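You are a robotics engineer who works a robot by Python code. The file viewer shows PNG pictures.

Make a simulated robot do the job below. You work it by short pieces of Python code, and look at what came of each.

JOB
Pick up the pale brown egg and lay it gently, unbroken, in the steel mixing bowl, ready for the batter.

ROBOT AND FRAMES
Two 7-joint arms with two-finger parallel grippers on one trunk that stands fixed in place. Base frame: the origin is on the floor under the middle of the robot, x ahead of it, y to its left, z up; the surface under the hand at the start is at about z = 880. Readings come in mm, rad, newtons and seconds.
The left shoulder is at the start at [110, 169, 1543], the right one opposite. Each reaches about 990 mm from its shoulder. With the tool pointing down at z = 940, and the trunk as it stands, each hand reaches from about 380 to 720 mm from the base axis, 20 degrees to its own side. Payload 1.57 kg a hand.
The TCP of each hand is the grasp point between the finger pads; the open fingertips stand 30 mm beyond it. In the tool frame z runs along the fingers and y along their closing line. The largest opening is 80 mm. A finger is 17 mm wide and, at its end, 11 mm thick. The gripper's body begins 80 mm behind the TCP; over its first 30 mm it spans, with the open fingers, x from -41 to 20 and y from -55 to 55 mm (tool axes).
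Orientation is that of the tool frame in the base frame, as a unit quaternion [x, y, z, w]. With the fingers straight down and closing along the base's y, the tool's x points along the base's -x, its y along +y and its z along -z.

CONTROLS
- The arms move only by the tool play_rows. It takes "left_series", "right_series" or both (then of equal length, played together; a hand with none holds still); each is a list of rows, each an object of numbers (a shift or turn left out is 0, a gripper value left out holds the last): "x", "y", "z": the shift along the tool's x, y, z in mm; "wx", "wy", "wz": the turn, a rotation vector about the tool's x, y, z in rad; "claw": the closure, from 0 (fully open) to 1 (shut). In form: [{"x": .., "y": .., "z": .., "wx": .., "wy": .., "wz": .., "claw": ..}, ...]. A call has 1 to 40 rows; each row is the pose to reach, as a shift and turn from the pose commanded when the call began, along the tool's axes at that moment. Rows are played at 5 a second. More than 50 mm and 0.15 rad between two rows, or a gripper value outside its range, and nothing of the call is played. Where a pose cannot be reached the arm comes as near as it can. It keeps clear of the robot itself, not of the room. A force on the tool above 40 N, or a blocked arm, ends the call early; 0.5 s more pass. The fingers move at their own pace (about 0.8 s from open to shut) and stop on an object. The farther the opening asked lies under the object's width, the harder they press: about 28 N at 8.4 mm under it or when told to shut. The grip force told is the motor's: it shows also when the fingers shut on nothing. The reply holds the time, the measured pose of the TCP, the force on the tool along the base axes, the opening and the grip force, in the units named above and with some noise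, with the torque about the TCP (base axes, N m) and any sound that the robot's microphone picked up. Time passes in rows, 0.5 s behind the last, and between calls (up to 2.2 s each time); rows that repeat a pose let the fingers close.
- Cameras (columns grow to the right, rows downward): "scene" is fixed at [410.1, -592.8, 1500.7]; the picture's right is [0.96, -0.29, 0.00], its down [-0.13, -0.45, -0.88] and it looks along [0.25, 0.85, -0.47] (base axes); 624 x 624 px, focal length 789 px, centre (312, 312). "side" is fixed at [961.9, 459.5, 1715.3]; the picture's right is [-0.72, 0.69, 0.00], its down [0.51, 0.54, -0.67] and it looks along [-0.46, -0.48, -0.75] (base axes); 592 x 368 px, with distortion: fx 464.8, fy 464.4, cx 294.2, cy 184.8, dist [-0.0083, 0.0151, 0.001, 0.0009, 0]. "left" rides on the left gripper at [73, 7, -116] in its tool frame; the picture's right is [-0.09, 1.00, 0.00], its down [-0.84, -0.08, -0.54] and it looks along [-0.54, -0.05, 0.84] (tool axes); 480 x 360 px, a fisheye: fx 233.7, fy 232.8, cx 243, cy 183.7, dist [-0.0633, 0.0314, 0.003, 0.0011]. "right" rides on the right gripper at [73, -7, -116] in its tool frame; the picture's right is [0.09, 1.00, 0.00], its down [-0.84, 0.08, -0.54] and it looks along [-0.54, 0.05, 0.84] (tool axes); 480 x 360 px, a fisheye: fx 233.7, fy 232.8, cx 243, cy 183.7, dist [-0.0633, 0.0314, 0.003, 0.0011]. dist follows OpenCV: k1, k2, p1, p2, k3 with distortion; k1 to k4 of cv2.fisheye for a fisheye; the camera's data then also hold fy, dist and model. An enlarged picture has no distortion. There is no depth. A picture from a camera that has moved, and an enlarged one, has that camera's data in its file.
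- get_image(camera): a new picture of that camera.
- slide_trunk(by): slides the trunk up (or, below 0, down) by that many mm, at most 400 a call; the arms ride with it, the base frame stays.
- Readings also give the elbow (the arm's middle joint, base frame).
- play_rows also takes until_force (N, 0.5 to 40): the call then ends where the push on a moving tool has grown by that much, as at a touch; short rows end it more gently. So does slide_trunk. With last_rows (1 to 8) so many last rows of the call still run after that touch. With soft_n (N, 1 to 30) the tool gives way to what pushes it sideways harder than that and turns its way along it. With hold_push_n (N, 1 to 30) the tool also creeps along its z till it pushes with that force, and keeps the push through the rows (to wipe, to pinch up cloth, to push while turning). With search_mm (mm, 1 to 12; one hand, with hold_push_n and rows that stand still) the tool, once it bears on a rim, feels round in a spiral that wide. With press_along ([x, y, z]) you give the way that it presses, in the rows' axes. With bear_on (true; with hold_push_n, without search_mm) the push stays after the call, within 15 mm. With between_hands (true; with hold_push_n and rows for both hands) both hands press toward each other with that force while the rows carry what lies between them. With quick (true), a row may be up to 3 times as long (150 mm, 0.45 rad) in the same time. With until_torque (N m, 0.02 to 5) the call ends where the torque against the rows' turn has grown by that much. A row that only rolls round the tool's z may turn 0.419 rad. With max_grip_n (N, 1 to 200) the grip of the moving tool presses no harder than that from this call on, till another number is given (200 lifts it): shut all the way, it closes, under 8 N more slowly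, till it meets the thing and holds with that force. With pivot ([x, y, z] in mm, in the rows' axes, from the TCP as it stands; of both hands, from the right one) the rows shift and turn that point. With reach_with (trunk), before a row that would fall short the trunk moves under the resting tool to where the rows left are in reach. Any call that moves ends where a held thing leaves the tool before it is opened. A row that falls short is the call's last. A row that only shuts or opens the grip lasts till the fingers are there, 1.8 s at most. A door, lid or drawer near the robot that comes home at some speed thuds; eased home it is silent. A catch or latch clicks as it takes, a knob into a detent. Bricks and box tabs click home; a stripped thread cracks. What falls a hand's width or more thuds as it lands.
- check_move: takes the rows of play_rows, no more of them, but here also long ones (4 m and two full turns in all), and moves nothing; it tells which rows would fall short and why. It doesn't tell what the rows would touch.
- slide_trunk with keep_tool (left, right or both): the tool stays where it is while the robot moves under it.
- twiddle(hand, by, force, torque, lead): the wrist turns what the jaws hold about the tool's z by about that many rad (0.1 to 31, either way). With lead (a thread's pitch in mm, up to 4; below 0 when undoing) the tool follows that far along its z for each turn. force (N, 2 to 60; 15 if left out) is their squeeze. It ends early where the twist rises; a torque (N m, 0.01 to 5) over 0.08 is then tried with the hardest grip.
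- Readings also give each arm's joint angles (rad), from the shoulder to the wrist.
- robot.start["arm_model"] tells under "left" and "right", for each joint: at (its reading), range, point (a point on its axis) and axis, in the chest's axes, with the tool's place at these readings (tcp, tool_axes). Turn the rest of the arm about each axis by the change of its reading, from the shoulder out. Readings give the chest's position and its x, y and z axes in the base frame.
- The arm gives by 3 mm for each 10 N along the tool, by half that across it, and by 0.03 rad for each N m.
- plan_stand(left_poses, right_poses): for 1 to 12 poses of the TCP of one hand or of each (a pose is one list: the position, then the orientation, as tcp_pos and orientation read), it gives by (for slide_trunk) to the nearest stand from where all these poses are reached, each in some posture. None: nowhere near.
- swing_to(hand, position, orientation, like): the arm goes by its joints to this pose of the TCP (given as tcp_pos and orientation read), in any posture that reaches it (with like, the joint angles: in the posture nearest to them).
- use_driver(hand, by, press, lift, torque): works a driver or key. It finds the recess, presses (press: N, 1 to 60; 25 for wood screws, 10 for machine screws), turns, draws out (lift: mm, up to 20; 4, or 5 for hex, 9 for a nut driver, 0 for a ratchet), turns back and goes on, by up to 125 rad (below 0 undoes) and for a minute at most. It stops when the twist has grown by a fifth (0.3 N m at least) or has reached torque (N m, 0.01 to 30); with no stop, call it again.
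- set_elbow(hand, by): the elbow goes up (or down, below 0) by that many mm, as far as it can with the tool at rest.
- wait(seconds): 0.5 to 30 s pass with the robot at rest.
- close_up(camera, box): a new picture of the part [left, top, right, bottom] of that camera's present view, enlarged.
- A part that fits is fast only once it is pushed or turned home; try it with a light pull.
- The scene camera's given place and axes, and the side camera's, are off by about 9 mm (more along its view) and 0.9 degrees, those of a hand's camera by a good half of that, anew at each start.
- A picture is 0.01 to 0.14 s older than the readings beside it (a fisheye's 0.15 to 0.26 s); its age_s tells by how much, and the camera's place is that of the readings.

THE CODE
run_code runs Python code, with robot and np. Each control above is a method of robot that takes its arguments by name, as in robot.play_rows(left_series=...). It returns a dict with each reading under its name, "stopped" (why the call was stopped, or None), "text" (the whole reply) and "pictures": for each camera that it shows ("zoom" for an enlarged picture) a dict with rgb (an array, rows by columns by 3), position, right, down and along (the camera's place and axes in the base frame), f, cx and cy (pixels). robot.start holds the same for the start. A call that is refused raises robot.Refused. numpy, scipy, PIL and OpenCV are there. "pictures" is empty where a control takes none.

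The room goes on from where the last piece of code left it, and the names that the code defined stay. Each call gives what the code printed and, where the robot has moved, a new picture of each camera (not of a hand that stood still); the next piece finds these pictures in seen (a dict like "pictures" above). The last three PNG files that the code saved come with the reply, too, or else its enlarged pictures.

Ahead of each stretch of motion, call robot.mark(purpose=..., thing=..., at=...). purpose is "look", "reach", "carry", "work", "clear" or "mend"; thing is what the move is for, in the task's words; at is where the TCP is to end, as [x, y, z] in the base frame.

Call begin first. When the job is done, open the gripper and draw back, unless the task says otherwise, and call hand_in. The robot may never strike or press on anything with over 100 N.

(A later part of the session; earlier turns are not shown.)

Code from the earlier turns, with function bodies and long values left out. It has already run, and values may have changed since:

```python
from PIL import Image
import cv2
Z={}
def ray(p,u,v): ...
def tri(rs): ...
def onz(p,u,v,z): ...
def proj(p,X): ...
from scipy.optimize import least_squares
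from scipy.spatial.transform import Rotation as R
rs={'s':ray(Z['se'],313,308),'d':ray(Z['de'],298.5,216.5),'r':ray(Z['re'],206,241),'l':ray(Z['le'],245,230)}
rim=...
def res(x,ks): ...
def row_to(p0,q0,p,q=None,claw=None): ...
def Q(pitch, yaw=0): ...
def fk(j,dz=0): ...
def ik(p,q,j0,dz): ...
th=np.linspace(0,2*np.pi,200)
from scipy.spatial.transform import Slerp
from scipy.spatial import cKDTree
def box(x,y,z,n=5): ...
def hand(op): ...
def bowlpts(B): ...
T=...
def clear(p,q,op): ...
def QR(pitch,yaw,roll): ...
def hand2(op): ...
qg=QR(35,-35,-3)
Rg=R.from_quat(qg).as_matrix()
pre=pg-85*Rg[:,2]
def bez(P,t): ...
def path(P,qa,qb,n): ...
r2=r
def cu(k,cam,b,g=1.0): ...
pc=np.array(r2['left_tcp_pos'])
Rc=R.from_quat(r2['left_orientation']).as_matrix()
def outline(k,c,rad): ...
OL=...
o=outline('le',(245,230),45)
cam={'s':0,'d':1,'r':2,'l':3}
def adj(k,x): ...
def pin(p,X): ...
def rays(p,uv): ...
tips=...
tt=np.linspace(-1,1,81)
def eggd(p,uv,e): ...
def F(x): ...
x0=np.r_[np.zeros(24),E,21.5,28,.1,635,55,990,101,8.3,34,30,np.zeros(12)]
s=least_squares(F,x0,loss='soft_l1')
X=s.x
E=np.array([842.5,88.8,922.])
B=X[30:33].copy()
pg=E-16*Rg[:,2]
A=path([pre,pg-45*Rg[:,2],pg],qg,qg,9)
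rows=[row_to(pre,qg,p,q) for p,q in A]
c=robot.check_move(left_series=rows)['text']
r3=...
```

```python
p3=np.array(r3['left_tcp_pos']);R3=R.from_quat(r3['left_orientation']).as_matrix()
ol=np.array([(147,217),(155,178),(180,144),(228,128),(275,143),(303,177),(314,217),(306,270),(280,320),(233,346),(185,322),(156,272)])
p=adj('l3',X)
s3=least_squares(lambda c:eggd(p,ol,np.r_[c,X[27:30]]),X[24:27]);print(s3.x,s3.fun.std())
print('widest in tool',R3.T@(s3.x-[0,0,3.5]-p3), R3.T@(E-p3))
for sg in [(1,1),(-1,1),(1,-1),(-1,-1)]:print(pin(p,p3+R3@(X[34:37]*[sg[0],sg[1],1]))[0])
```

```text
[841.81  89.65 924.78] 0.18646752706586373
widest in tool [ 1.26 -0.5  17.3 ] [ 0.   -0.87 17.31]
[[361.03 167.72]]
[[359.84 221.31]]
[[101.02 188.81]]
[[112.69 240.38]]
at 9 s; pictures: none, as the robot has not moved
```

```python
r=robot.play_rows(left_series=[{'claw':1.0}],max_grip_n=6);print(r['text']);r4=r
cu('l4','left',[165,100,325,260],0.65)
cu('d4','side',[160,268,300,368],0.7)
```

```text
time: 11.9
left_tcp_pos: [835.4, 95.5, 936.5]
left_orientation: [0.262, 0.917, -0.097, 0.284]
left_wrist_force: [0.7, -0.5, 1.1]
left_mean force: [-0.04, -0.07, 0.02]
left_torque: [-0.02, -0.01, 0.02]
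left_opening: 41.5
left_grip_force: 4.1
left_joint angles: [-0.363, 0.531, 0.271, -0.007, 0.452, -0.38, -0.84]
left_elbow: [521.9, 156.6, 1175.6]
right_tcp_pos: [673.8, -235.4, 1087.4]
right_orientation: [0.0, 1.0, 0.001, -0.001]
right_wrist_force: [0.3, 1.1, 0.9]
right_mean force: [0.04, 0.01, -0.01]
right_torque: [0.01, -0.03, -0.01]
right_opening: 80.2
right_grip_force: 0.2
right_joint angles: [0.761, 0.651, -0.398, 0.061, 0.311, -0.689, 0.15]
right_elbow: [480.1, -264.9, 1304.2]
left joints allow a turn about the tool's z of: [2.443, -3.84]
trunk travel left (down, up): [-647.0, 243.0]
chest position: [4.8, -1.4, 1247.0]
chest axes: [[1.0, 0.0, -0.0037], [0.0, 1.0, 0.0005], [0.0037, -0.0005, 1.0]]
l4 {'position': array([732.4, 169.6, 988.8]), 'right': array([0.6 , 0.8 , 0.02]), 'down': array([ 0.29, -0.24,  0.92]), 'along': array([ 0.75, -0.55, -0.38]), 'f': 630.9, 'cx': 233.4, 'cy': 252.1, 'age_s': 0.156}
d4 {'position': array([ 961.9,  459.5, 1715.3]), 'right': array([-0.72,  0.69,  0.  ]), 'down': array([ 0.51,  0.54, -0.67]), 'along': array([-0.46, -0.48, -0.75]), 'f': 1732.1, 'cx': 535.6, 'cy': -310.3, 'age_s': 0.038}
at 12 s; pictures: scene, left, side, l4.png, d4.png
```

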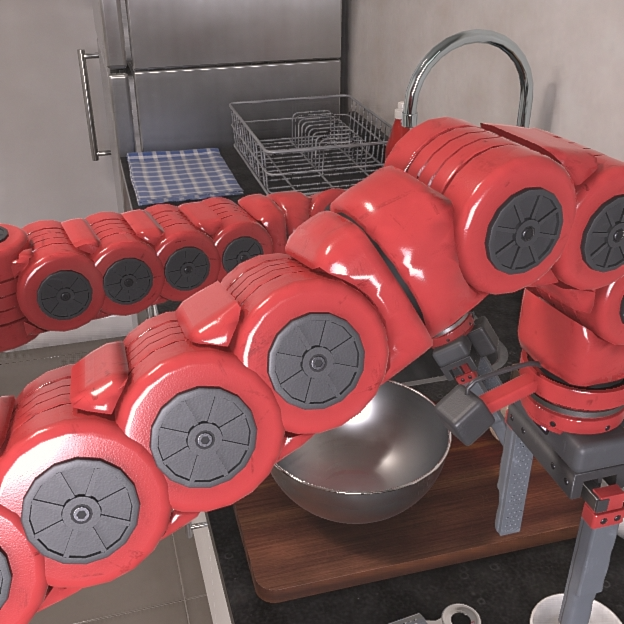

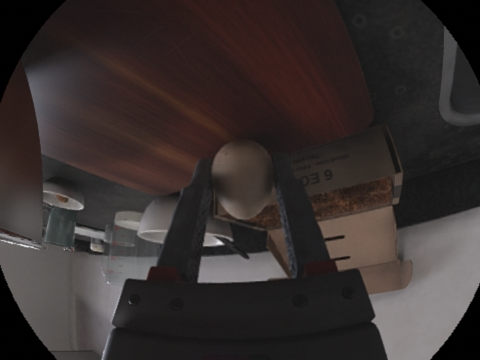

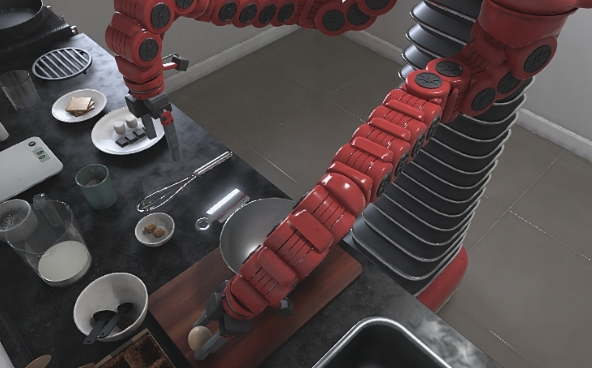

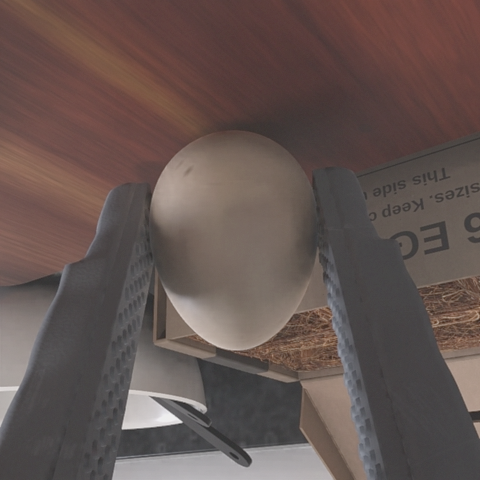

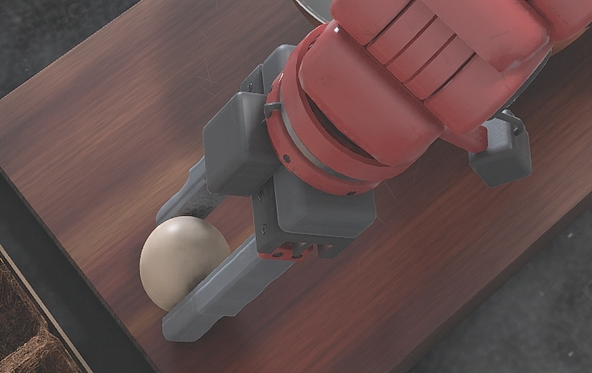

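```python
eo=np.array([1,0,17.])
def path2(P,qa,qb,n,t0=0.05,t1=0.85):
    S=Slerp([0,1],R.from_quat([qa,qb]));ts=np.linspace(0,1,400);W=np.array([bez(P,t) for t in ts])
    L=np.r_[0,np.cumsum(np.linalg.norm(np.diff(W,axis=0),axis=1))];L/=L[-1];o=[]
    for i in range(1,n+1):
        t=i/n;t=t*t*(3-2*t);o.append((bez(P,np.interp(t,L,ts)),S(float(np.clip((t-t0)/(t1-t0),0,1))).as_quat()))
    return o
CC={}
for pb in [-10,-15,-20]:
    qb=QR(pb,-35,0);Rb=R.from_quat(qb).as_matrix()
    pf=np.array([B[0],B[1],897+2+22.5])-Rb@eo;ph=pf+[0,0,22]
    C=path2([pg,pg+[-15,5,115],[ph[0]+25,ph[1]+5,1085],ph+[0,0,75],ph],qg,qb,22)
    rows=[row_to(pg,qg,p,q) for p,q in C];CC[pb]=(qb,Rb,pf,ph,C,rows)
    print(pb,pf,robot.check_move(left_series=rows+[row_to(pg,qg,pf-[0,0,5],qb)])['text'])
j=np.array(r4['left_joint angles'])
for p,q in CC[-15][4]:
    j,e=ik(p,q,j,-210)
    print(p.round(),'egg',int(T['bowl'].query(p+R.from_quat(q).apply(eo))[0]-25),{k:(v[0] if k!='zmin' else v) for k,v in clear(p,q,43).items()},j.round(2),round(e,1))
```

```text
-10 [635.99  47.76 938.07] every row is in reach
-15 [637.16  46.94 937.66] every row is in reach
-20 [638.29  46.14 937.13] left hand would fall short: row 16, 17, 18, 19, 20, 21, 22, 23 (row 16: joint 2, 6 at its end (1 is at the shoulder); short by 15.0 mm and 0.07 rad; no clear posture reaches the last pose from here; it does with the tool turned by [0.209, -0.14, -0.087] rad about the base axes; with reach_with the robot looks for a place from which the rows are in reach)
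[835.  94. 937.] egg 94 {'fing': 47, 'body': 22, 'cam': 35, 'wrist': 51, 'zmin': 906} [-0.15  0.44  0.11  0.14  0.41 -0.46 -0.57] 9.5
[834.  94. 942.] egg 92 {'fing': 47, 'body': 23, 'cam': 34, 'wrist': 55, 'zmin': 911} [-0.14  0.45  0.11  0.14  0.41 -0.46 -0.57] 8.3
[832.  94. 951.] egg 88 {'fing': 49, 'body': 27, 'cam': 33, 'wrist': 63, 'zmin': 920} [-0.14  0.45  0.11  0.14  0.41 -0.47 -0.57] 6.1
[828.  94. 962.] egg 82 {'fing': 52, 'body': 36, 'cam': 36, 'wrist': 77, 'zmin': 931} [-0.15  0.46  0.11  0.14  0.37 -0.49 -0.55] 6.4
[822.  93. 975.] egg 74 {'fing': 53, 'body': 49, 'cam': 47, 'wrist': 95, 'zmin': 943} [-0.16  0.48  0.1   0.14  0.33 -0.52 -0.53] 6.5
[814.  92. 988.] egg 64 {'fing': 51, 'body': 65, 'cam': 63, 'wrist': 113, 'zmin': 956} [-0.18  0.49  0.1   0.15  0.29 -0.55 -0.5 ] 6.2
[ 803.   90. 1002.] egg 51 {'fing': 45, 'body': 81, 'cam': 82, 'wrist': 132, 'zmin': 970} [-0.2   0.5   0.1   0.15  0.25 -0.58 -0.49] 5.4
[ 789.   86. 1015.] egg 37 {'fing': 35, 'body': 97, 'cam': 103, 'wrist': 151, 'zmin': 983} [-0.22  0.51  0.1   0.15  0.2  -0.61 -0.47] 4.1
[ 772.   82. 1027.] egg 24 {'fing': 20, 'body': 111, 'cam': 123, 'wrist': 169, 'zmin': 994} [-0.24  0.52  0.09  0.15  0.16 -0.64 -0.46] 2.3
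[ 754.   78. 1036.] egg 14 {'fing': 18, 'body': 123, 'cam': 141, 'wrist': 185, 'zmin': 1004} [-0.26  0.53  0.09  0.15  0.11 -0.67 -0.44] 0.1
[ 734.   73. 1043.] egg 13 {'fing': 27, 'body': 132, 'cam': 156, 'wrist': 198, 'zmin': 1011} [-0.24  0.57  0.05  0.09  0.05 -0.65 -0.42] 0.1
[ 714.   67. 1046.] egg 21 {'fing': 28, 'body': 137, 'cam': 168, 'wrist': 206, 'zmin': 1015} [-0.24  0.58  0.02  0.06  0.02 -0.65 -0.39] 0.0
[ 693.   62. 1046.] egg 33 {'fing': 29, 'body': 137, 'cam': 175, 'wrist': 207, 'zmin': 1015} [-0.24  0.59  0.01  0.04 -0.01 -0.66 -0.37] 0.0
[ 674.   57. 1040.] egg 46 {'fing': 37, 'body': 128, 'cam': 177, 'wrist': 197, 'zmin': 1009} [-0.25  0.6  -0.01  0.02 -0.03 -0.66 -0.34] 0.0
[ 659.   52. 1030.] egg 57 {'fing': 48, 'body': 114, 'cam': 173, 'wrist': 181, 'zmin': 998} [-0.27  0.6  -0.02  0.01 -0.04 -0.66 -0.32] 0.0
[ 648.   50. 1016.] egg 66 {'fing': 57, 'body': 97, 'cam': 165, 'wrist': 162, 'zmin': 984} [-0.29  0.58 -0.02  0.01 -0.06 -0.67 -0.31] 0.0
[ 642.   48. 1001.] egg 60 {'fing': 61, 'body': 81, 'cam': 154, 'wrist': 144, 'zmin': 969} [-0.3   0.57 -0.02  0.01 -0.07 -0.68 -0.3 ] 0.0
[639.  47. 987.] egg 46 {'fing': 56, 'body': 67, 'cam': 140, 'wrist': 130, 'zmin': 955} [-0.29  0.57 -0.03  0.   -0.07 -0.66 -0.29] 0.0
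[638.  47. 976.] egg 35 {'fing': 45, 'body': 57, 'cam': 129, 'wrist': 119, 'zmin': 944} [-0.28  0.56 -0.03  0.   -0.07 -0.65 -0.28] 0.0
[637.  47. 967.] egg 26 {'fing': 36, 'body': 48, 'cam': 121, 'wrist': 110, 'zmin': 935} [-0.28  0.56 -0.03  0.   -0.07 -0.64 -0.28] 0.0
[637.  47. 962.] egg 21 {'fing': 31, 'body': 43, 'cam': 116, 'wrist': 105, 'zmin': 930} [-0.28  0.55 -0.03  0.   -0.07 -0.64 -0.28] 0.0
[637.  47. 960.] egg 19 {'fing': 29, 'body': 41, 'cam': 114, 'wrist': 103, 'zmin': 928} [-0.28  0.55 -0.03  0.   -0.07 -0.64 -0.28] 0.0
at 12 s; pictures: scene, side
```

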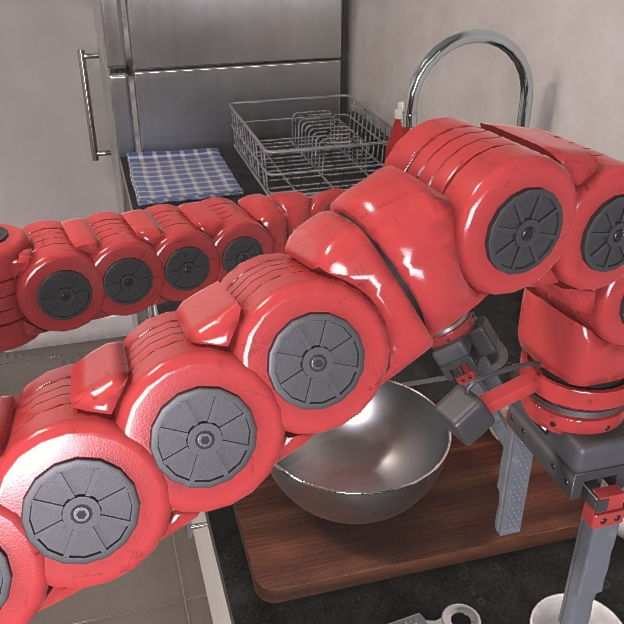

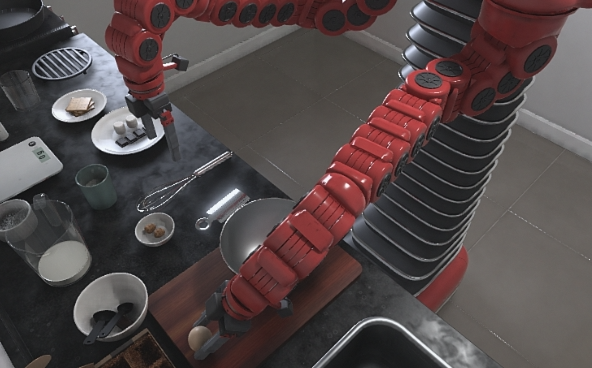

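```python
qb=QR(-13,-35,0);Rb=R.from_quat(qb).as_matrix()
pf=np.array([B[0],B[1],897+2+22.5])-Rb@eo;ph=pf+[0,0,20]
C=path2([pg,pg+[-15,5,160],[ph[0]+50,ph[1]+10,1095],ph+[0,0,80],ph],qg,qb,24,0.05,0.97)
rows=[row_to(pg,qg,p,q) for p,q in C]
m=min(T['bowl'].query(p+R.from_quat(q).apply(eo))[0]-25 for p,q in C)
mh=min(min(v[0] for k,v in clear(p,q,43).items() if k!='zmin') for p,q in C)
print([int(T['bowl'].query(p+R.from_quat(q).apply(eo))[0]-25) for p,q in C],mh)
c=robot.check_move(left_series=rows+[row_to(pg,qg,pf-[0,0,5],qb)])['text'];print(c)
if 'every row' in c and mh>18:
    robot.mark(purpose='carry',thing='pale brown egg, into the steel mixing bowl',at=pf.round().tolist())
    r=robot.play_rows(left_series=rows);print(r['text']);r5=r
    cu('l5','left',[165,100,325,260],0.65)
```

```text
[94, 93, 90, 86, 80, 74, 66, 57, 49, 42, 36, 34, 34, 38, 44, 51, 58, 65, 55, 42, 32, 24, 19, 17] 22
every row is in reach
time: 14.8
left_tcp_pos: [789.7, 87.7, 1037.2]
left_orientation: [0.279, 0.944, -0.059, 0.166]
left_wrist_force: [-0.1, -0.5, 0.3]
left_torque: [0.01, 0.02, 0.02]
left_opening: 19.1
left_grip_force: 0.0
left_joint angles: [-0.304, 0.562, 0.183, 0.082, 0.187, -0.574, -0.586]
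left_elbow: [524.2, 136.0, 1238.0]
right_tcp_pos: [673.8, -235.5, 1087.2]
right_orientation: [0.0, 1.0, 0.001, -0.001]
right_wrist_force: [-0.9, -0.2, 0.4]
right_torque: [0.02, -0.03, 0.02]
right_opening: 80.2
right_grip_force: 0.1
right_joint angles: [0.757, 0.644, -0.396, 0.068, 0.297, -0.695, 0.152]
right_elbow: [477.4, -264.8, 1305.1]
left joints allow a turn about the tool's z of: [2.443, -3.491]
trunk travel left (down, up): [-647.0, 243.0]
chest position: [4.8, -1.4, 1247.6]
chest axes: [[1.0, 0.0, -0.0037], [0.0, 1.0, 0.0005], [0.0037, -0.0005, 1.0]]
stopped in row 10 (left hand): the held thing left the tool; the commanded pose is now the measured one
l5 {'position': array([ 703.8,  154.7, 1118.9]), 'right': array([0.62, 0.79, 0.02]), 'down': array([ 0.46, -0.38,  0.8 ]), 'along': array([ 0.64, -0.48, -0.6 ]), 'f': 630.9, 'cx': 233.4, 'cy': 252.1, 'age_s': 0.187}
at 15 s; pictures: scene, left, side, l5.png
```

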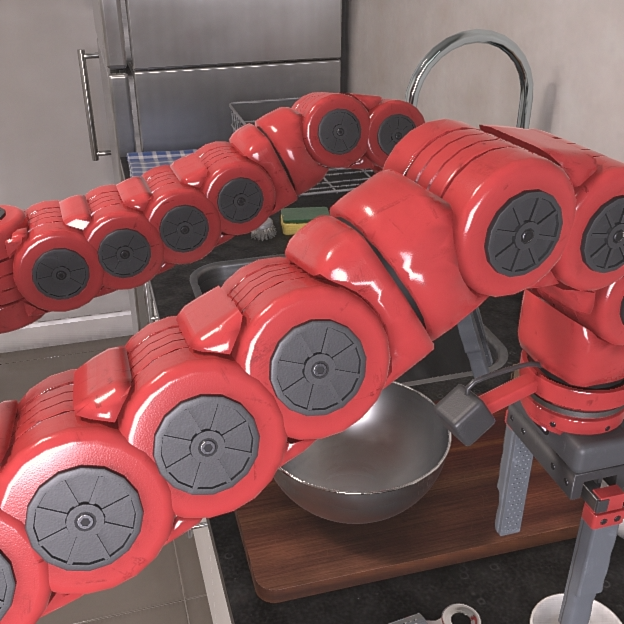

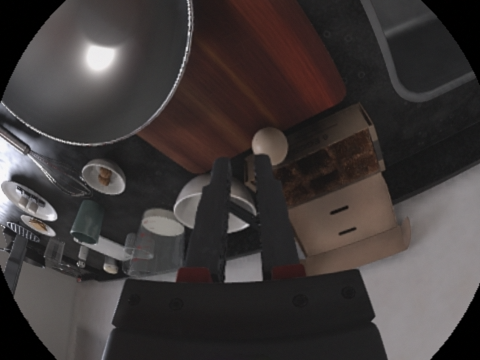

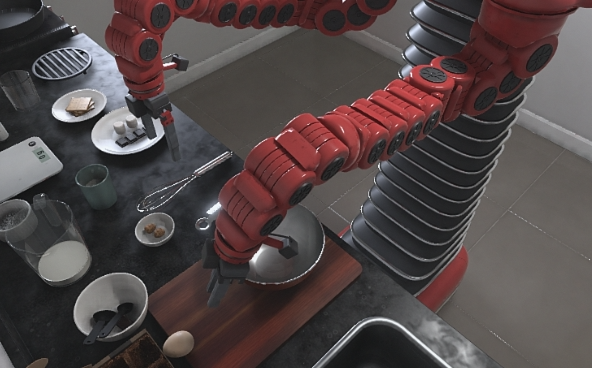

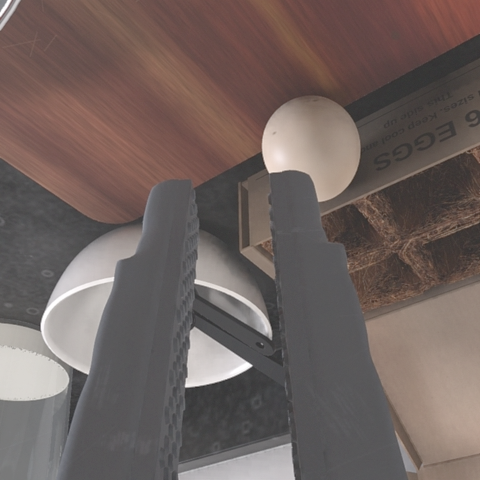

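```python
cu('l6','left',[230,105,310,185],0.7)
cu('d6','side',[130,306,230,368],0.7)
cu('r6','right',[355,195,425,265],0.7)
```

```text
l6 {'position': array([ 702.3,  155.2, 1118.8]), 'right': array([0.62, 0.79, 0.01]), 'down': array([ 0.47, -0.38,  0.8 ]), 'along': array([ 0.63, -0.49, -0.6 ]), 'f': 1288.8, 'cx': 77.0, 'cy': 472.5, 'age_s': 0.162}
d6 {'position': array([ 961.9,  459.5, 1715.3]), 'right': array([-0.72,  0.69,  0.  ]), 'down': array([ 0.51,  0.54, -0.67]), 'along': array([-0.46, -0.48, -0.75]), 'f': 2745.2, 'cx': 971.5, 'cy': -713.2, 'age_s': 0.045}
r6 {'position': array([ 601.2, -242.9, 1202.6]), 'right': array([-0.09,  1.  ,  0.  ]), 'down': array([0.84, 0.08, 0.54]), 'along': array([ 0.54,  0.05, -0.84]), 'f': 839.1, 'cx': -443.4, 'cy': 10.4, 'age_s': 0.224}
at 16 s; pictures: l6.png, d6.png, r6.png
```

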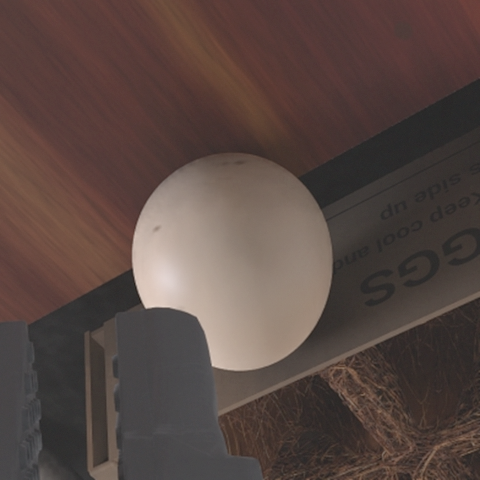

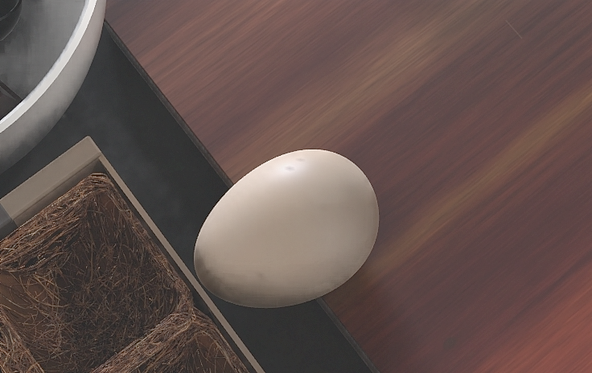

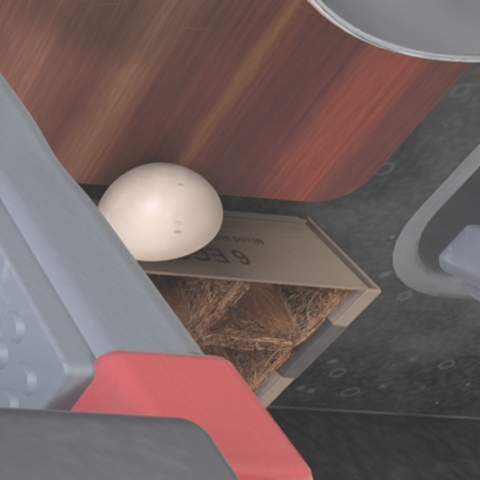

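```python
g=robot.get_image(camera='left');print(g['text']);print([k for k in g])
cu('l7','left',[230,105,310,185],0.7)
cu('d7','side',[130,306,230,368],0.7)
print(np.abs(Z['d7']['rgb'].astype(int)-Z['d6']['rgb']).mean())
def eggd2(p,uv,c,a):
    e=X[24:30];d=rays(p,uv);s0=(c-p['position'])@d.T
    W=p['position']+d[:,None]*(s0[:,None]+18*tt[None])[...,None]-c
    z=W@a;rad=np.linalg.norm(W-z[...,None]*a,axis=-1)
    return (np.sqrt((rad/(e[3]*(1-e[5]*z/e[4])))**2+(z/e[4])**2).min(1)-1)*24
def axis(az,el):return np.array([np.cos(az)*np.cos(el),np.sin(az)*np.cos(el),np.sin(el)])
O6={'l6':outline('l6',(232,261),104),'d6':outline('d6',(287,229),85),'r6':outline('r6',(160,212),55)}
o=O6['l6'];O6['l6']=o[~((o[:,0]<220)&(o[:,1]>295))]
o=O6['r6'];O6['r6']=o[~((o[:,0]<145)&(o[:,1]>200))]
f=lambda x:np.concatenate([eggd2(adj(k,X),uv,x[:3],axis(*x[3:])) for k,uv in O6.items()])
s6=least_squares(f,[872,68,918,-.4,.3],loss='soft_l1',f_scale=.5);print(s6.x[:3],np.degrees(s6.x[3:]),np.median(abs(s6.fun)))
c6=s6.x[:3];a6=axis(*s6.x[3:]);print('widest',c6-4*a6,'tip',c6+28*a6)
print('board edge',[onz(adj('d6',X),u,v,895).round(1) for u,v in [(112,22),(228,178),(325,300)]])
print('box top',[onz(adj('d6',X),u,v,927).round(1) for u,v in [(90,137),(190,275),(263,371)]])
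a=np.hstack([Z['l3']['rgb'],Z['l4']['rgb']]);a=(255*(a/255.)**.55).astype(np.uint8)[90:400]
Image.fromarray(cv2.resize(a,None,fx=1.8,fy=1.8,interpolation=cv2.INTER_CUBIC)).save('cmp.png')
```

```text
taken
['stopped', 'text', 'taken', 'pictures']
l7 {'position': array([ 702.3,  155.2, 1118.8]), 'right': array([0.62, 0.79, 0.01]), 'down': array([ 0.47, -0.38,  0.8 ]), 'along': array([ 0.63, -0.49, -0.6 ]), 'f': 1288.8, 'cx': 77.0, 'cy': 472.5, 'age_s': 0.162}
d7 {'position': array([ 961.9,  459.5, 1715.3]), 'right': array([-0.72,  0.69,  0.  ]), 'down': array([ 0.51,  0.54, -0.67]), 'along': array([-0.46, -0.48, -0.75]), 'f': 2745.2, 'cx': 971.5, 'cy': -713.2, 'age_s': 0.045}
0.7974422143322948
[876.72  68.34 916.04] [-21.36  -9.81] 0.2924920973726399
widest [873.05  69.77 916.72] tip [902.42  58.29 911.27]
board edge [array([875.2, -40.5, 895. ]), array([877.7,  30.6, 895. ]), array([878.1,  83.7, 895. ])]
box top [array([904.1,   7.2, 927. ]), array([905.9,  64.7, 927. ]), array([906.3, 103.1, 927. ])]
at 16 s; pictures: l7.png, d7.png, cmp.png
```

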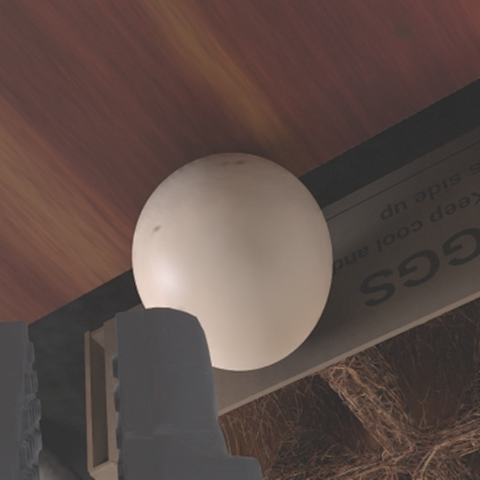

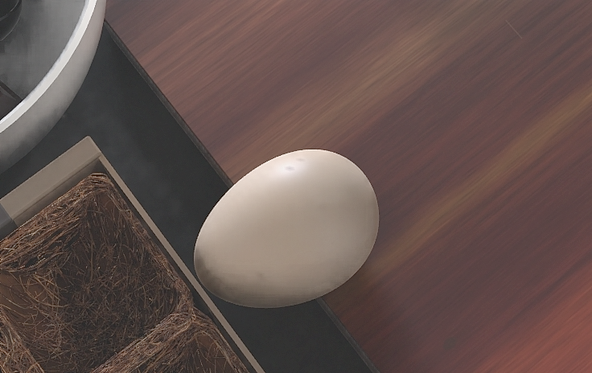

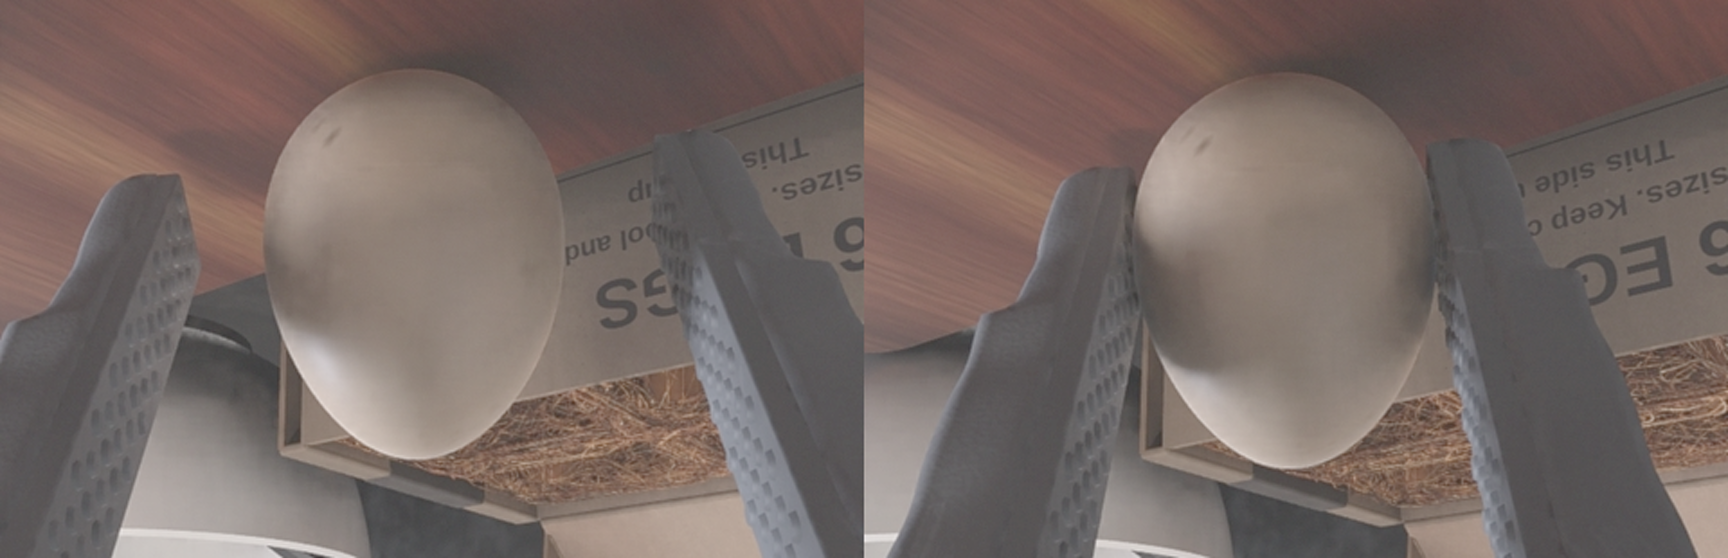

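```python
W6=c6-3.5*a6
for c_ in [(86,8,-136),(82,8,-130)]:print(pin(adj('d3',X),p3+R3@np.array(c_))[0])
Ac=np.array([[-0.09,1,0],[-0.84,-0.08,-0.54],[-0.54,-0.05,0.84]])
def hand3(op):
    h=op/2+1
    f=np.r_[box((-8.5,8.5),(h,h+10),(0,30)),box((-8.5,8.5),(h,h+15),(-80,0))]
    return {'fing':np.r_[f,f*[1,-1,1]],
       'body':np.r_[box((-20,20),(-55,55),(-130,-80),7),box((-41,-20),(-25,25),(-130,-80),7)],
       'cam':box((-15,15),(-15,15),(-15,15))@Ac+[86,8,-136],
       'wrist':np.array([[50*np.cos(a),50*np.sin(a),z] for a in th[::5] for z in np.linspace(-260,-135,14)])}
def clr(p,q,op):
    Rm=R.from_quat(q).as_matrix();H={k:v@Rm.T+p for k,v in hand3(op).items()}
    o={k:int(T['bowl'].query(v)[0].min()) for k,v in H.items()}
    f=H['fing'];o['box']=round(float(905.5-f[f[:,2]<930][:,0].max()),1) if (f[:,2]<930).any() else 99
    o['board']=round(float(f[f[:,0]<880][:,2].min()-896.5),1)
    return o
p5=np.array(r5['left_tcp_pos']);q5=list(r5['left_orientation'])
def reach(p,q,mid=None,dz=0):
    Rm=R.from_quat(q).as_matrix();u=np.array([0,0,dz])
    rows=[row_to(p5,q5,p5,m) for m in (mid or [])]+[row_to(p5,q5,p-70*Rm[:,2]+u,q),row_to(p5,q5,p+u,q),row_to(p5,q5,p+u+[8,0,0],q)]
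    return robot.check_move(left_series=rows)['text'][:125]
for pitch,yaw,roll in [(42,-30,0),(46,-30,0),(50,-30,0),(38,-15,-180),(42,-15,-180),(45,-15,-180),(42,-21,-180)]:
    q=QR(pitch,yaw,roll);Rm=R.from_quat(q).as_matrix();p=W6-16*Rm[:,2]
    mid=[QR(30,-25,a) for a in (-60,-120)] if roll<-90 else None
    print(pitch,yaw,roll,p.round(),clr(p,q,56));print('    ',reach(p,q,mid));print('    ',reach(p,q,mid,50))
```

```text
[[513.81 147.82]]
[[499.3  153.12]]
42 -30 0 [864.  75. 929.] {'fing': 56, 'body': 27, 'cam': 29, 'wrist': 28, 'box': -1.1, 'board': 4.0}
     every row is in reach
     every row is in reach
46 -30 0 [864.  75. 928.] {'fing': 53, 'body': 20, 'cam': 29, 'wrist': 21, 'box': -1.3, 'board': 4.3}
     every row is in reach
     every row is in reach
50 -30 0 [863.  76. 927.] {'fing': 50, 'body': 11, 'cam': 30, 'wrist': 14, 'box': -1.5, 'board': 4.6}
     every row is in reach
     every row is in reach
38 -15 -180 [864.  72. 929.] {'fing': 63, 'body': 25, 'cam': 127, 'wrist': 24, 'box': 7.1, 'board': 3.9}
     left hand would fall short: row 4, 5 (row 4: joint 7 at its end (1 is at the shoulder); short by 67.0 mm and 0.017 rad; anoth
     left hand would fall short: row 4, 5 (row 4: joint 7 at its end (1 is at the shoulder); short by 66.0 mm and 0.017 rad; anoth
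42 -15 -180 [863.  72. 929.] {'fing': 59, 'body': 16, 'cam': 117, 'wrist': 14, 'box': 6.7, 'board': 4.0}
     left hand would fall short: row 4, 5 (row 4: joint 7 at its end (1 is at the shoulder); short by 48.0 mm and 0.0 rad; another
     left hand would fall short: row 4, 5 (row 4: joint 7 at its end (1 is at the shoulder); short by 47.0 mm and 0.017 rad; anoth
45 -15 -180 [863.  73. 928.] {'fing': 56, 'body': 9, 'cam': 110, 'wrist': 6, 'box': 6.5, 'board': 4.2}
     left hand would fall short: row 4, 5 (row 4: joint 7 at its end (1 is at the shoulder); short by 30.0 mm and 0.0 rad; another
     left hand would fall short: row 4, 5 (row 4: joint 7 at its end (1 is at the shoulder); short by 30.0 mm and 0.0 rad; another
42 -21 -180 [864.  73. 929.] {'fing': 57, 'body': 20, 'cam': 117, 'wrist': 19, 'box': 3.4, 'board': 4.0}
     left hand would fall short: row 3, 4, 5 (row 3: joint 7 at its end (1 is at the shoulder); short by 1.0 mm and 0.157 rad; ano
     left hand would fall short: row 3, 4, 5 (row 3: joint 7 at its end (1 is at the shoulder); short by 1.0 mm and 0.14 rad; anot
at 16 s; pictures: scene, left, side
```

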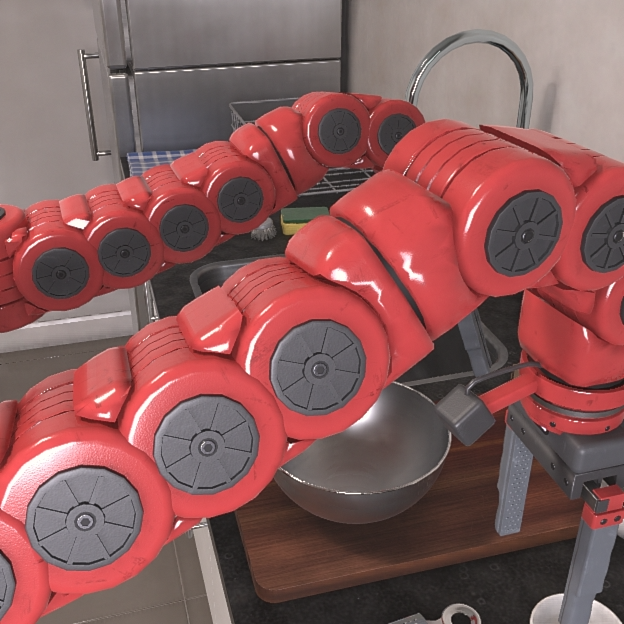

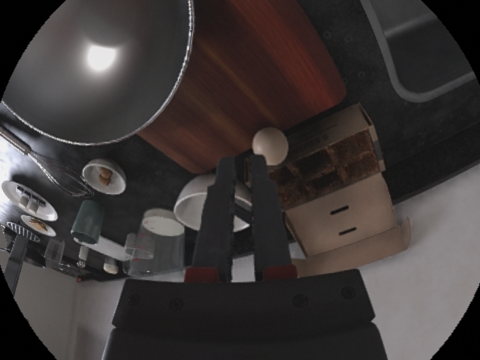

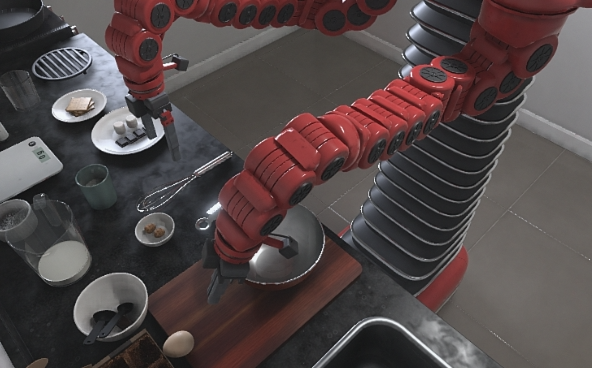

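```python
_h3=hand3
def hand3(op):
    d=_h3(op);d['cam']=d['cam']+[-3,0,4];return d
for pitch,yaw,roll in [(36,-21,0),(38,-21,0),(38,-24,0),(40,-21,0),(40,-24,0),(42,-24,0)]:
    q=QR(pitch,yaw,roll);Rm=R.from_quat(q).as_matrix();p=W6-16*Rm[:,2]
    print(pitch,yaw,roll,p.round(),clr(p,q,54),'on way',min(clr(p-s_*Rm[:,2],q,54)['cam'] for s_ in range(0,80,10)),min(clr(p+s_*np.array([-.2,.08,1]),q,54)['cam'] for s_ in range(0,80,10)));print('    ',reach(p,q));print('    ',reach(p,q,None,40))
```

```text
36 -21 0 [865.  73. 930.] {'fing': 64, 'body': 39, 'cam': 6, 'wrist': 33, 'box': 4.3, 'board': 3.8} on way 4 5
     left hand would fall short: row 3 (row 3: the arm can't take that pose from this posture; short by 9.0 mm and 0.0 rad; no cle
     left hand would fall short: row 3 (row 3: the arm can't take that pose from this posture; short by 5.0 mm and 0.0 rad; no cle
38 -21 0 [864.  73. 929.] {'fing': 61, 'body': 35, 'cam': 6, 'wrist': 28, 'box': 4.1, 'board': 3.9} on way 1 5
     left hand would fall short: row 3 (row 3: the arm can't take that pose from this posture; short by 3.0 mm and 0.0 rad; the la
     every row is in reach
38 -24 0 [865.  74. 929.] {'fing': 61, 'body': 35, 'cam': 14, 'wrist': 31, 'box': 2.5, 'board': 3.9} on way 11 13
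     left hand would fall short: row 3 (row 3: the arm can't take that pose from this posture; short by 6.0 mm and 0.0 rad; the la
     every row is in reach
40 -21 0 [864.  73. 929.] {'fing': 59, 'body': 31, 'cam': 6, 'wrist': 23, 'box': 3.9, 'board': 3.9} on way 0 4
     every row is in reach
     every row is in reach
40 -24 0 [864.  74. 929.] {'fing': 59, 'body': 30, 'cam': 14, 'wrist': 26, 'box': 2.4, 'board': 3.9} on way 9 12
     every row is in reach
     every row is in reach
42 -24 0 [864.  74. 929.] {'fing': 57, 'body': 26, 'cam': 13, 'wrist': 21, 'box': 2.2, 'board': 4.0} on way 9 11
     every row is in reach
     every row is in reach
at 16 s; pictures: scene, side
```

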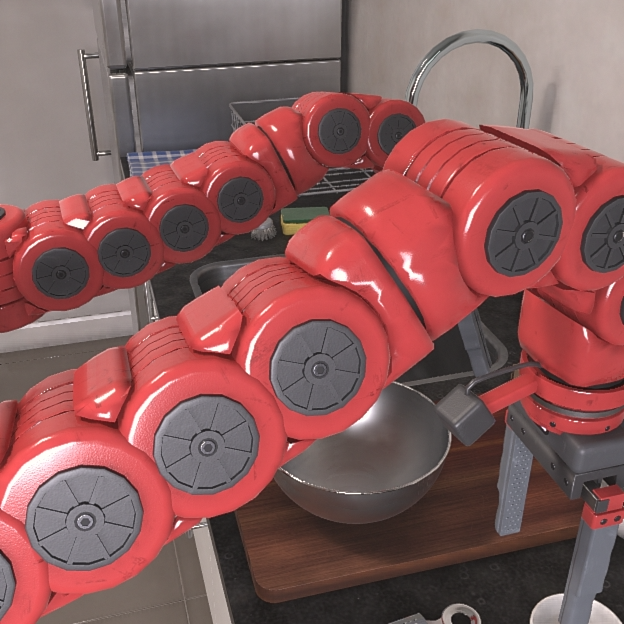

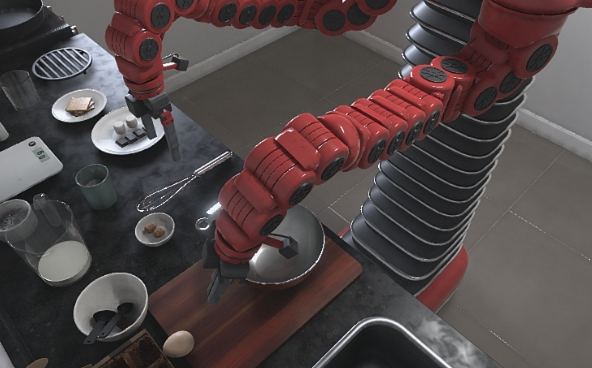

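```python
qg2=QR(40,-25,0);Rg2=R.from_quat(qg2).as_matrix();pg2=W6-16*Rg2[:,2]
up=np.array([-.35,.17,.92]);pre2=pg2+45*up
A=path([p5,pre2+35*up,pre2],q5,qg2,10)
for p,q in A:print(p.round(),clr(p,q,56))
rows=[row_to(p5,q5,p,q,claw=1-55/80) for p,q in A]
c=robot.check_move(left_series=rows+[row_to(p5,q5,pg2,qg2)])['text'];print(c)
if 'every row' in c and min(min(clr(p,q,56)[k] for k in ['fing','body','cam','wrist']) for p,q in A)>15:
    robot.mark(purpose='mend',thing='pale brown egg',at=pg2.round().tolist())
    r=robot.play_rows(left_series=rows,max_grip_n=11);print(r['text']);r7=r;print(pre2,qg2)
    cu('l8','left',[165,80,325,240],0.65)
    cu('r8','right',[355,175,445,265],0.7)
    cu('d8','side',[130,275,270,368],0.7)
```

```text
[ 792.   88. 1035.] {'fing': 42, 'body': 116, 'cam': 121, 'wrist': 157, 'box': 99, 'board': 107.0}
[ 799.   88. 1030.] {'fing': 47, 'body': 110, 'cam': 112, 'wrist': 149, 'box': 99, 'board': 102.0}
[ 808.   87. 1022.] {'fing': 54, 'body': 100, 'cam': 100, 'wrist': 138, 'box': 99, 'board': 94.6}
[ 818.   87. 1013.] {'fing': 59, 'body': 88, 'cam': 86, 'wrist': 125, 'box': 99, 'board': 85.8}
[ 828.   86. 1003.] {'fing': 63, 'body': 77, 'cam': 70, 'wrist': 110, 'box': 99, 'board': 76.3}
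[836.  85. 993.] {'fing': 65, 'body': 66, 'cam': 54, 'wrist': 95, 'box': 99, 'board': 66.9}
[842.  84. 984.] {'fing': 64, 'body': 56, 'cam': 41, 'wrist': 81, 'box': 99, 'board': 58.5}
[846.  83. 977.] {'fing': 61, 'body': 49, 'cam': 30, 'wrist': 69, 'box': 99, 'board': 51.6}
[848.  82. 972.] {'fing': 59, 'body': 45, 'cam': 24, 'wrist': 61, 'box': 99, 'board': 47.0}
[848.  82. 970.] {'fing': 58, 'body': 43, 'cam': 21, 'wrist': 58, 'box': 99, 'board': 45.3}
every row is in reach
time: 18.8
left_tcp_pos: [848.2, 82.8, 972.0]
left_orientation: [0.203, 0.917, -0.072, 0.335]
left_wrist_force: [0.0, 0.4, -0.1]
left_torque: [-0.02, 0.0, 0.02]
left_opening: 55.1
left_grip_force: 0.0
left_joint angles: [-0.353, 0.436, 0.243, 0.152, 0.456, -0.438, -0.489]
left_elbow: [506.6, 147.7, 1128.8]
right_tcp_pos: [673.7, -235.4, 1087.3]
right_orientation: [0.0, 1.0, 0.001, -0.001]
right_wrist_force: [-0.3, 0.4, 0.7]
right_torque: [0.01, 0.04, -0.02]
right_opening: 80.2
right_grip_force: 0.1
right_joint angles: [0.757, 0.644, -0.396, 0.068, 0.297, -0.695, 0.152]
right_elbow: [481.4, -265.0, 1305.9]
left joints allow a turn about the tool's z of: [2.618, -3.665]
trunk travel left (down, up): [-647.0, 243.0]
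chest position: [4.7, -1.4, 1247.6]
chest axes: [[1.0, 0.0, -0.0036], [0.0, 1.0, 0.0005], [0.0036, -0.0005, 1.0]]
[848.44  81.59 970.29] [0.20338670806338613, 0.9174181535933481, -0.07402670778046234, 0.3339129002834377]
l8 {'position': array([ 732.6,  143.7, 1013.5]), 'right': array([0.48, 0.87, 0.06]), 'down': array([ 0.23, -0.2 ,  0.95]), 'along': array([ 0.84, -0.45, -0.3 ]), 'f': 612.5, 'cx': 233.2, 'cy': 316.7, 'age_s': 0.171}
r8 {'position': array([ 601.2, -242.8, 1202.6]), 'right': array([-0.09,  1.  ,  0.  ]), 'down': array([0.84, 0.08, 0.54]), 'along': array([ 0.54,  0.05, -0.84]), 'f': 603.7, 'cx': -319.0, 'cy': 94.7, 'age_s': 0.199}
d8 {'position': array([ 961.9,  459.5, 1715.3]), 'right': array([-0.72,  0.69,  0.  ]), 'down': array([ 0.51,  0.54, -0.67]), 'along': array([-0.46, -0.48, -0.75]), 'f': 1862.2, 'cx': 674.0, 'cy': -361.6, 'age_s': 0.053}
at 19 s; pictures: scene, left, side, l8.png, r8.png, d8.png
```

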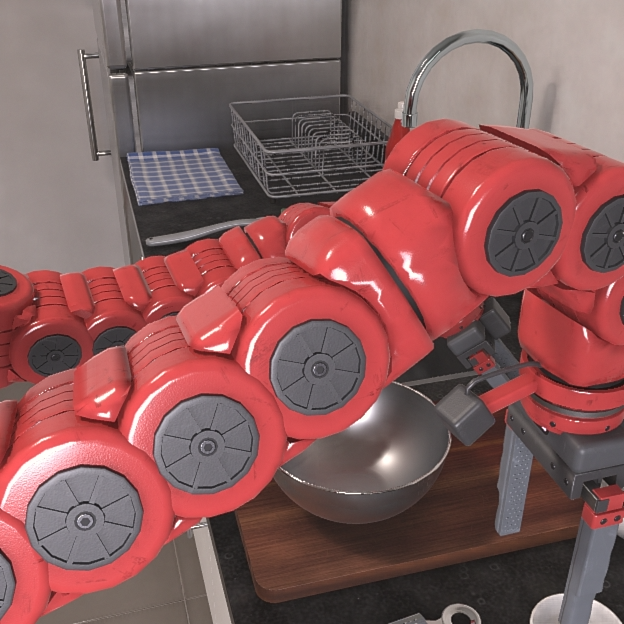

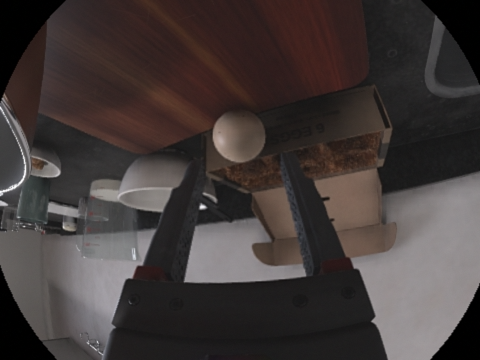

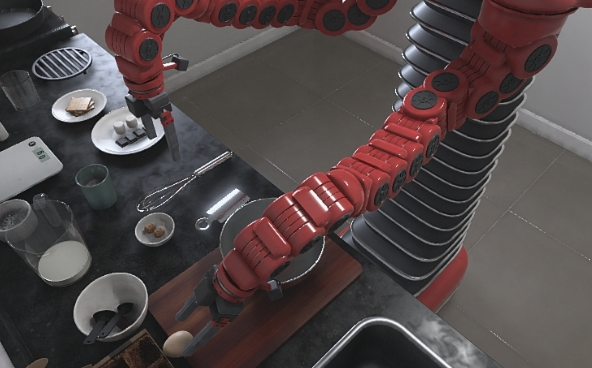

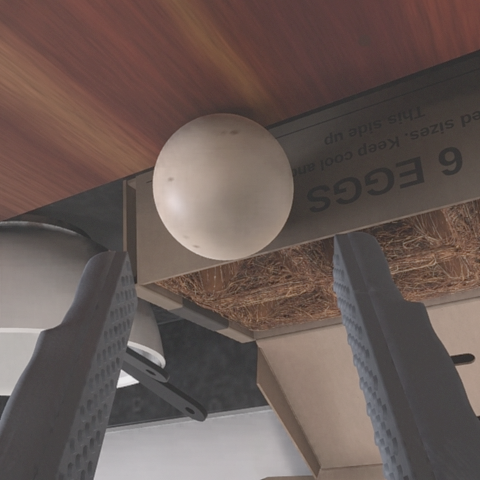

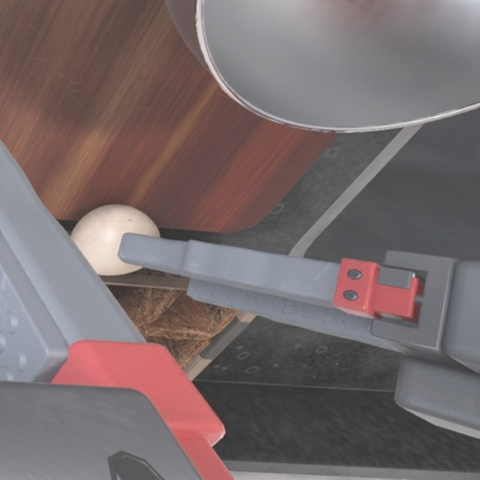

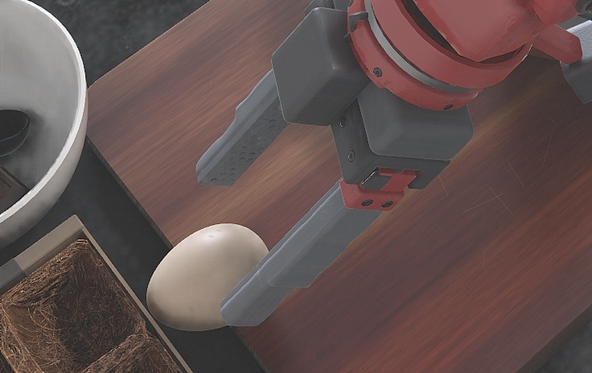

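```python
p7=np.array(r7['left_tcp_pos']);R7=R.from_quat(r7['left_orientation']).as_matrix()
O6['l8']=outline('l8',(223,187),72)
f=lambda x:np.concatenate([eggd2(adj(k,X),uv,x[:3],axis(*x[3:])) for k,uv in O6.items()])
s8=least_squares(f,s6.x,loss='soft_l1',f_scale=.5);print(s8.x[:3],np.degrees(s8.x[3:]),np.median(abs(s8.fun)))
s9=least_squares(lambda c:eggd2(adj('l8',X),O6['l8'],c,a6),c6,loss='soft_l1',f_scale=.5);print('hand cam alone',s9.x,np.median(abs(s9.fun)))
for k in ['l8','d8']:
    print(k,[pin(adj(k,X),p7+R7@np.array([8.2*a,28.5*b,29.5]))[0][0].round(1) for a,b in [(1,1),(-1,1),(1,-1),(-1,-1)]])
print(R7.T@(Z['l8']['position']-p7),R3.T@(Z['l3']['position']-p3),Rc.T@(Z['l2']['position']-pc))
g=robot.get_image(camera='left')['pictures']['left'];print(g['position'],Z['l8']['position'])
```

```text
[876.9   68.33 916.49] [-21.34 -12.53] 0.5214935281260464
hand cam alone [877.03  68.83 919.18] 0.05016502714829052
l8 [array([332.1, 232.2]), array([332.2, 284.6]), array([124.5, 248.9]), array([134.9, 299.7])]
d8 [array([254.4, 302.2]), array([220.3, 301.3]), array([231.2, 183.3]), array([198.4, 180.9])]
[  73.13    6.77 -115.76] [  75.15    6.05 -116.38] [  73.73    6.3  -114.36]
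[ 732.6  143.7 1013.5] [ 732.6  143.7 1013.5]
at 19 s; pictures: none, as the robot has not moved
```

```python
W=np.array([873.2,69.7,917.8]);pg2=W-15*Rg2[:,2];print(pg2,clr(pg2,qg2,55))
q7=list(r7['left_orientation'])
A=path([p7,pg2],q7,q7,7)
rows=[row_to(p7,q7,p) for p,q in A]
c=robot.check_move(left_series=rows)['text'];print(c)
if 'every row' in c:
    r=robot.play_rows(left_series=rows,until_force=3);print(r['text']);r8=r
    cu('l9','left',[165,100,325,260],0.65)
    cu('r9','right',[355,175,445,265],0.7)
    cu('d9','side',[130,275,270,368],0.7)
```

```text
[864.46  73.77 929.29] {'fing': 59, 'body': 31, 'cam': 17, 'wrist': 27, 'box': 1.4, 'board': 4.3}
every row is in reach
time: 22.1
left_tcp_pos: [865.7, 73.5, 928.8]
left_orientation: [0.203, 0.917, -0.072, 0.335]
left_wrist_force: [-0.1, -0.2, 0.0]
left_torque: [0.02, -0.03, 0.0]
left_opening: 55.1
left_grip_force: 0.0
left_joint angles: [-0.288, 0.478, 0.175, 0.049, 0.405, -0.34, -0.583]
left_elbow: [522.9, 140.4, 1137.5]
right_tcp_pos: [673.7, -235.4, 1087.3]
right_orientation: [0.0, 1.0, 0.001, -0.001]
right_wrist_force: [0.6, -0.4, 0.5]
right_torque: [-0.01, 0.01, 0.05]
right_opening: 80.2
right_grip_force: 0.0
right_joint angles: [0.757, 0.644, -0.396, 0.068, 0.297, -0.695, 0.152]
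right_elbow: [481.4, -265.0, 1305.9]
left joints allow a turn about the tool's z of: [2.443, -3.665]
trunk travel left (down, up): [-647.0, 243.0]
chest position: [4.6, -0.9, 1247.5]
chest axes: [[1.0, 0.0, -0.0036], [0.0, 1.0, 0.0006], [0.0036, -0.0006, 1.0]]
l9 {'position': array([749.1, 134.3, 969.5]), 'right': array([0.48, 0.87, 0.06]), 'down': array([ 0.23, -0.2 ,  0.95]), 'along': array([ 0.84, -0.45, -0.3 ]), 'f': 630.9, 'cx': 233.4, 'cy': 252.1, 'age_s': 0.179}
r9 {'position': array([ 601.1, -242.9, 1202.7]), 'right': array([-0.09,  1.  ,  0.  ]), 'down': array([0.84, 0.08, 0.54]), 'along': array([ 0.54,  0.05, -0.84]), 'f': 603.7, 'cx': -319.0, 'cy': 94.7, 'age_s': 0.207}
d9 {'position': array([ 961.9,  459.5, 1715.3]), 'right': array([-0.72,  0.69,  0.  ]), 'down': array([ 0.51,  0.54, -0.67]), 'along': array([-0.46, -0.48, -0.75]), 'f': 1862.2, 'cx': 674.0, 'cy': -361.6, 'age_s': 0.028}
at 22 s; pictures: scene, left, side, l9.png, r9.png, d9.png
```

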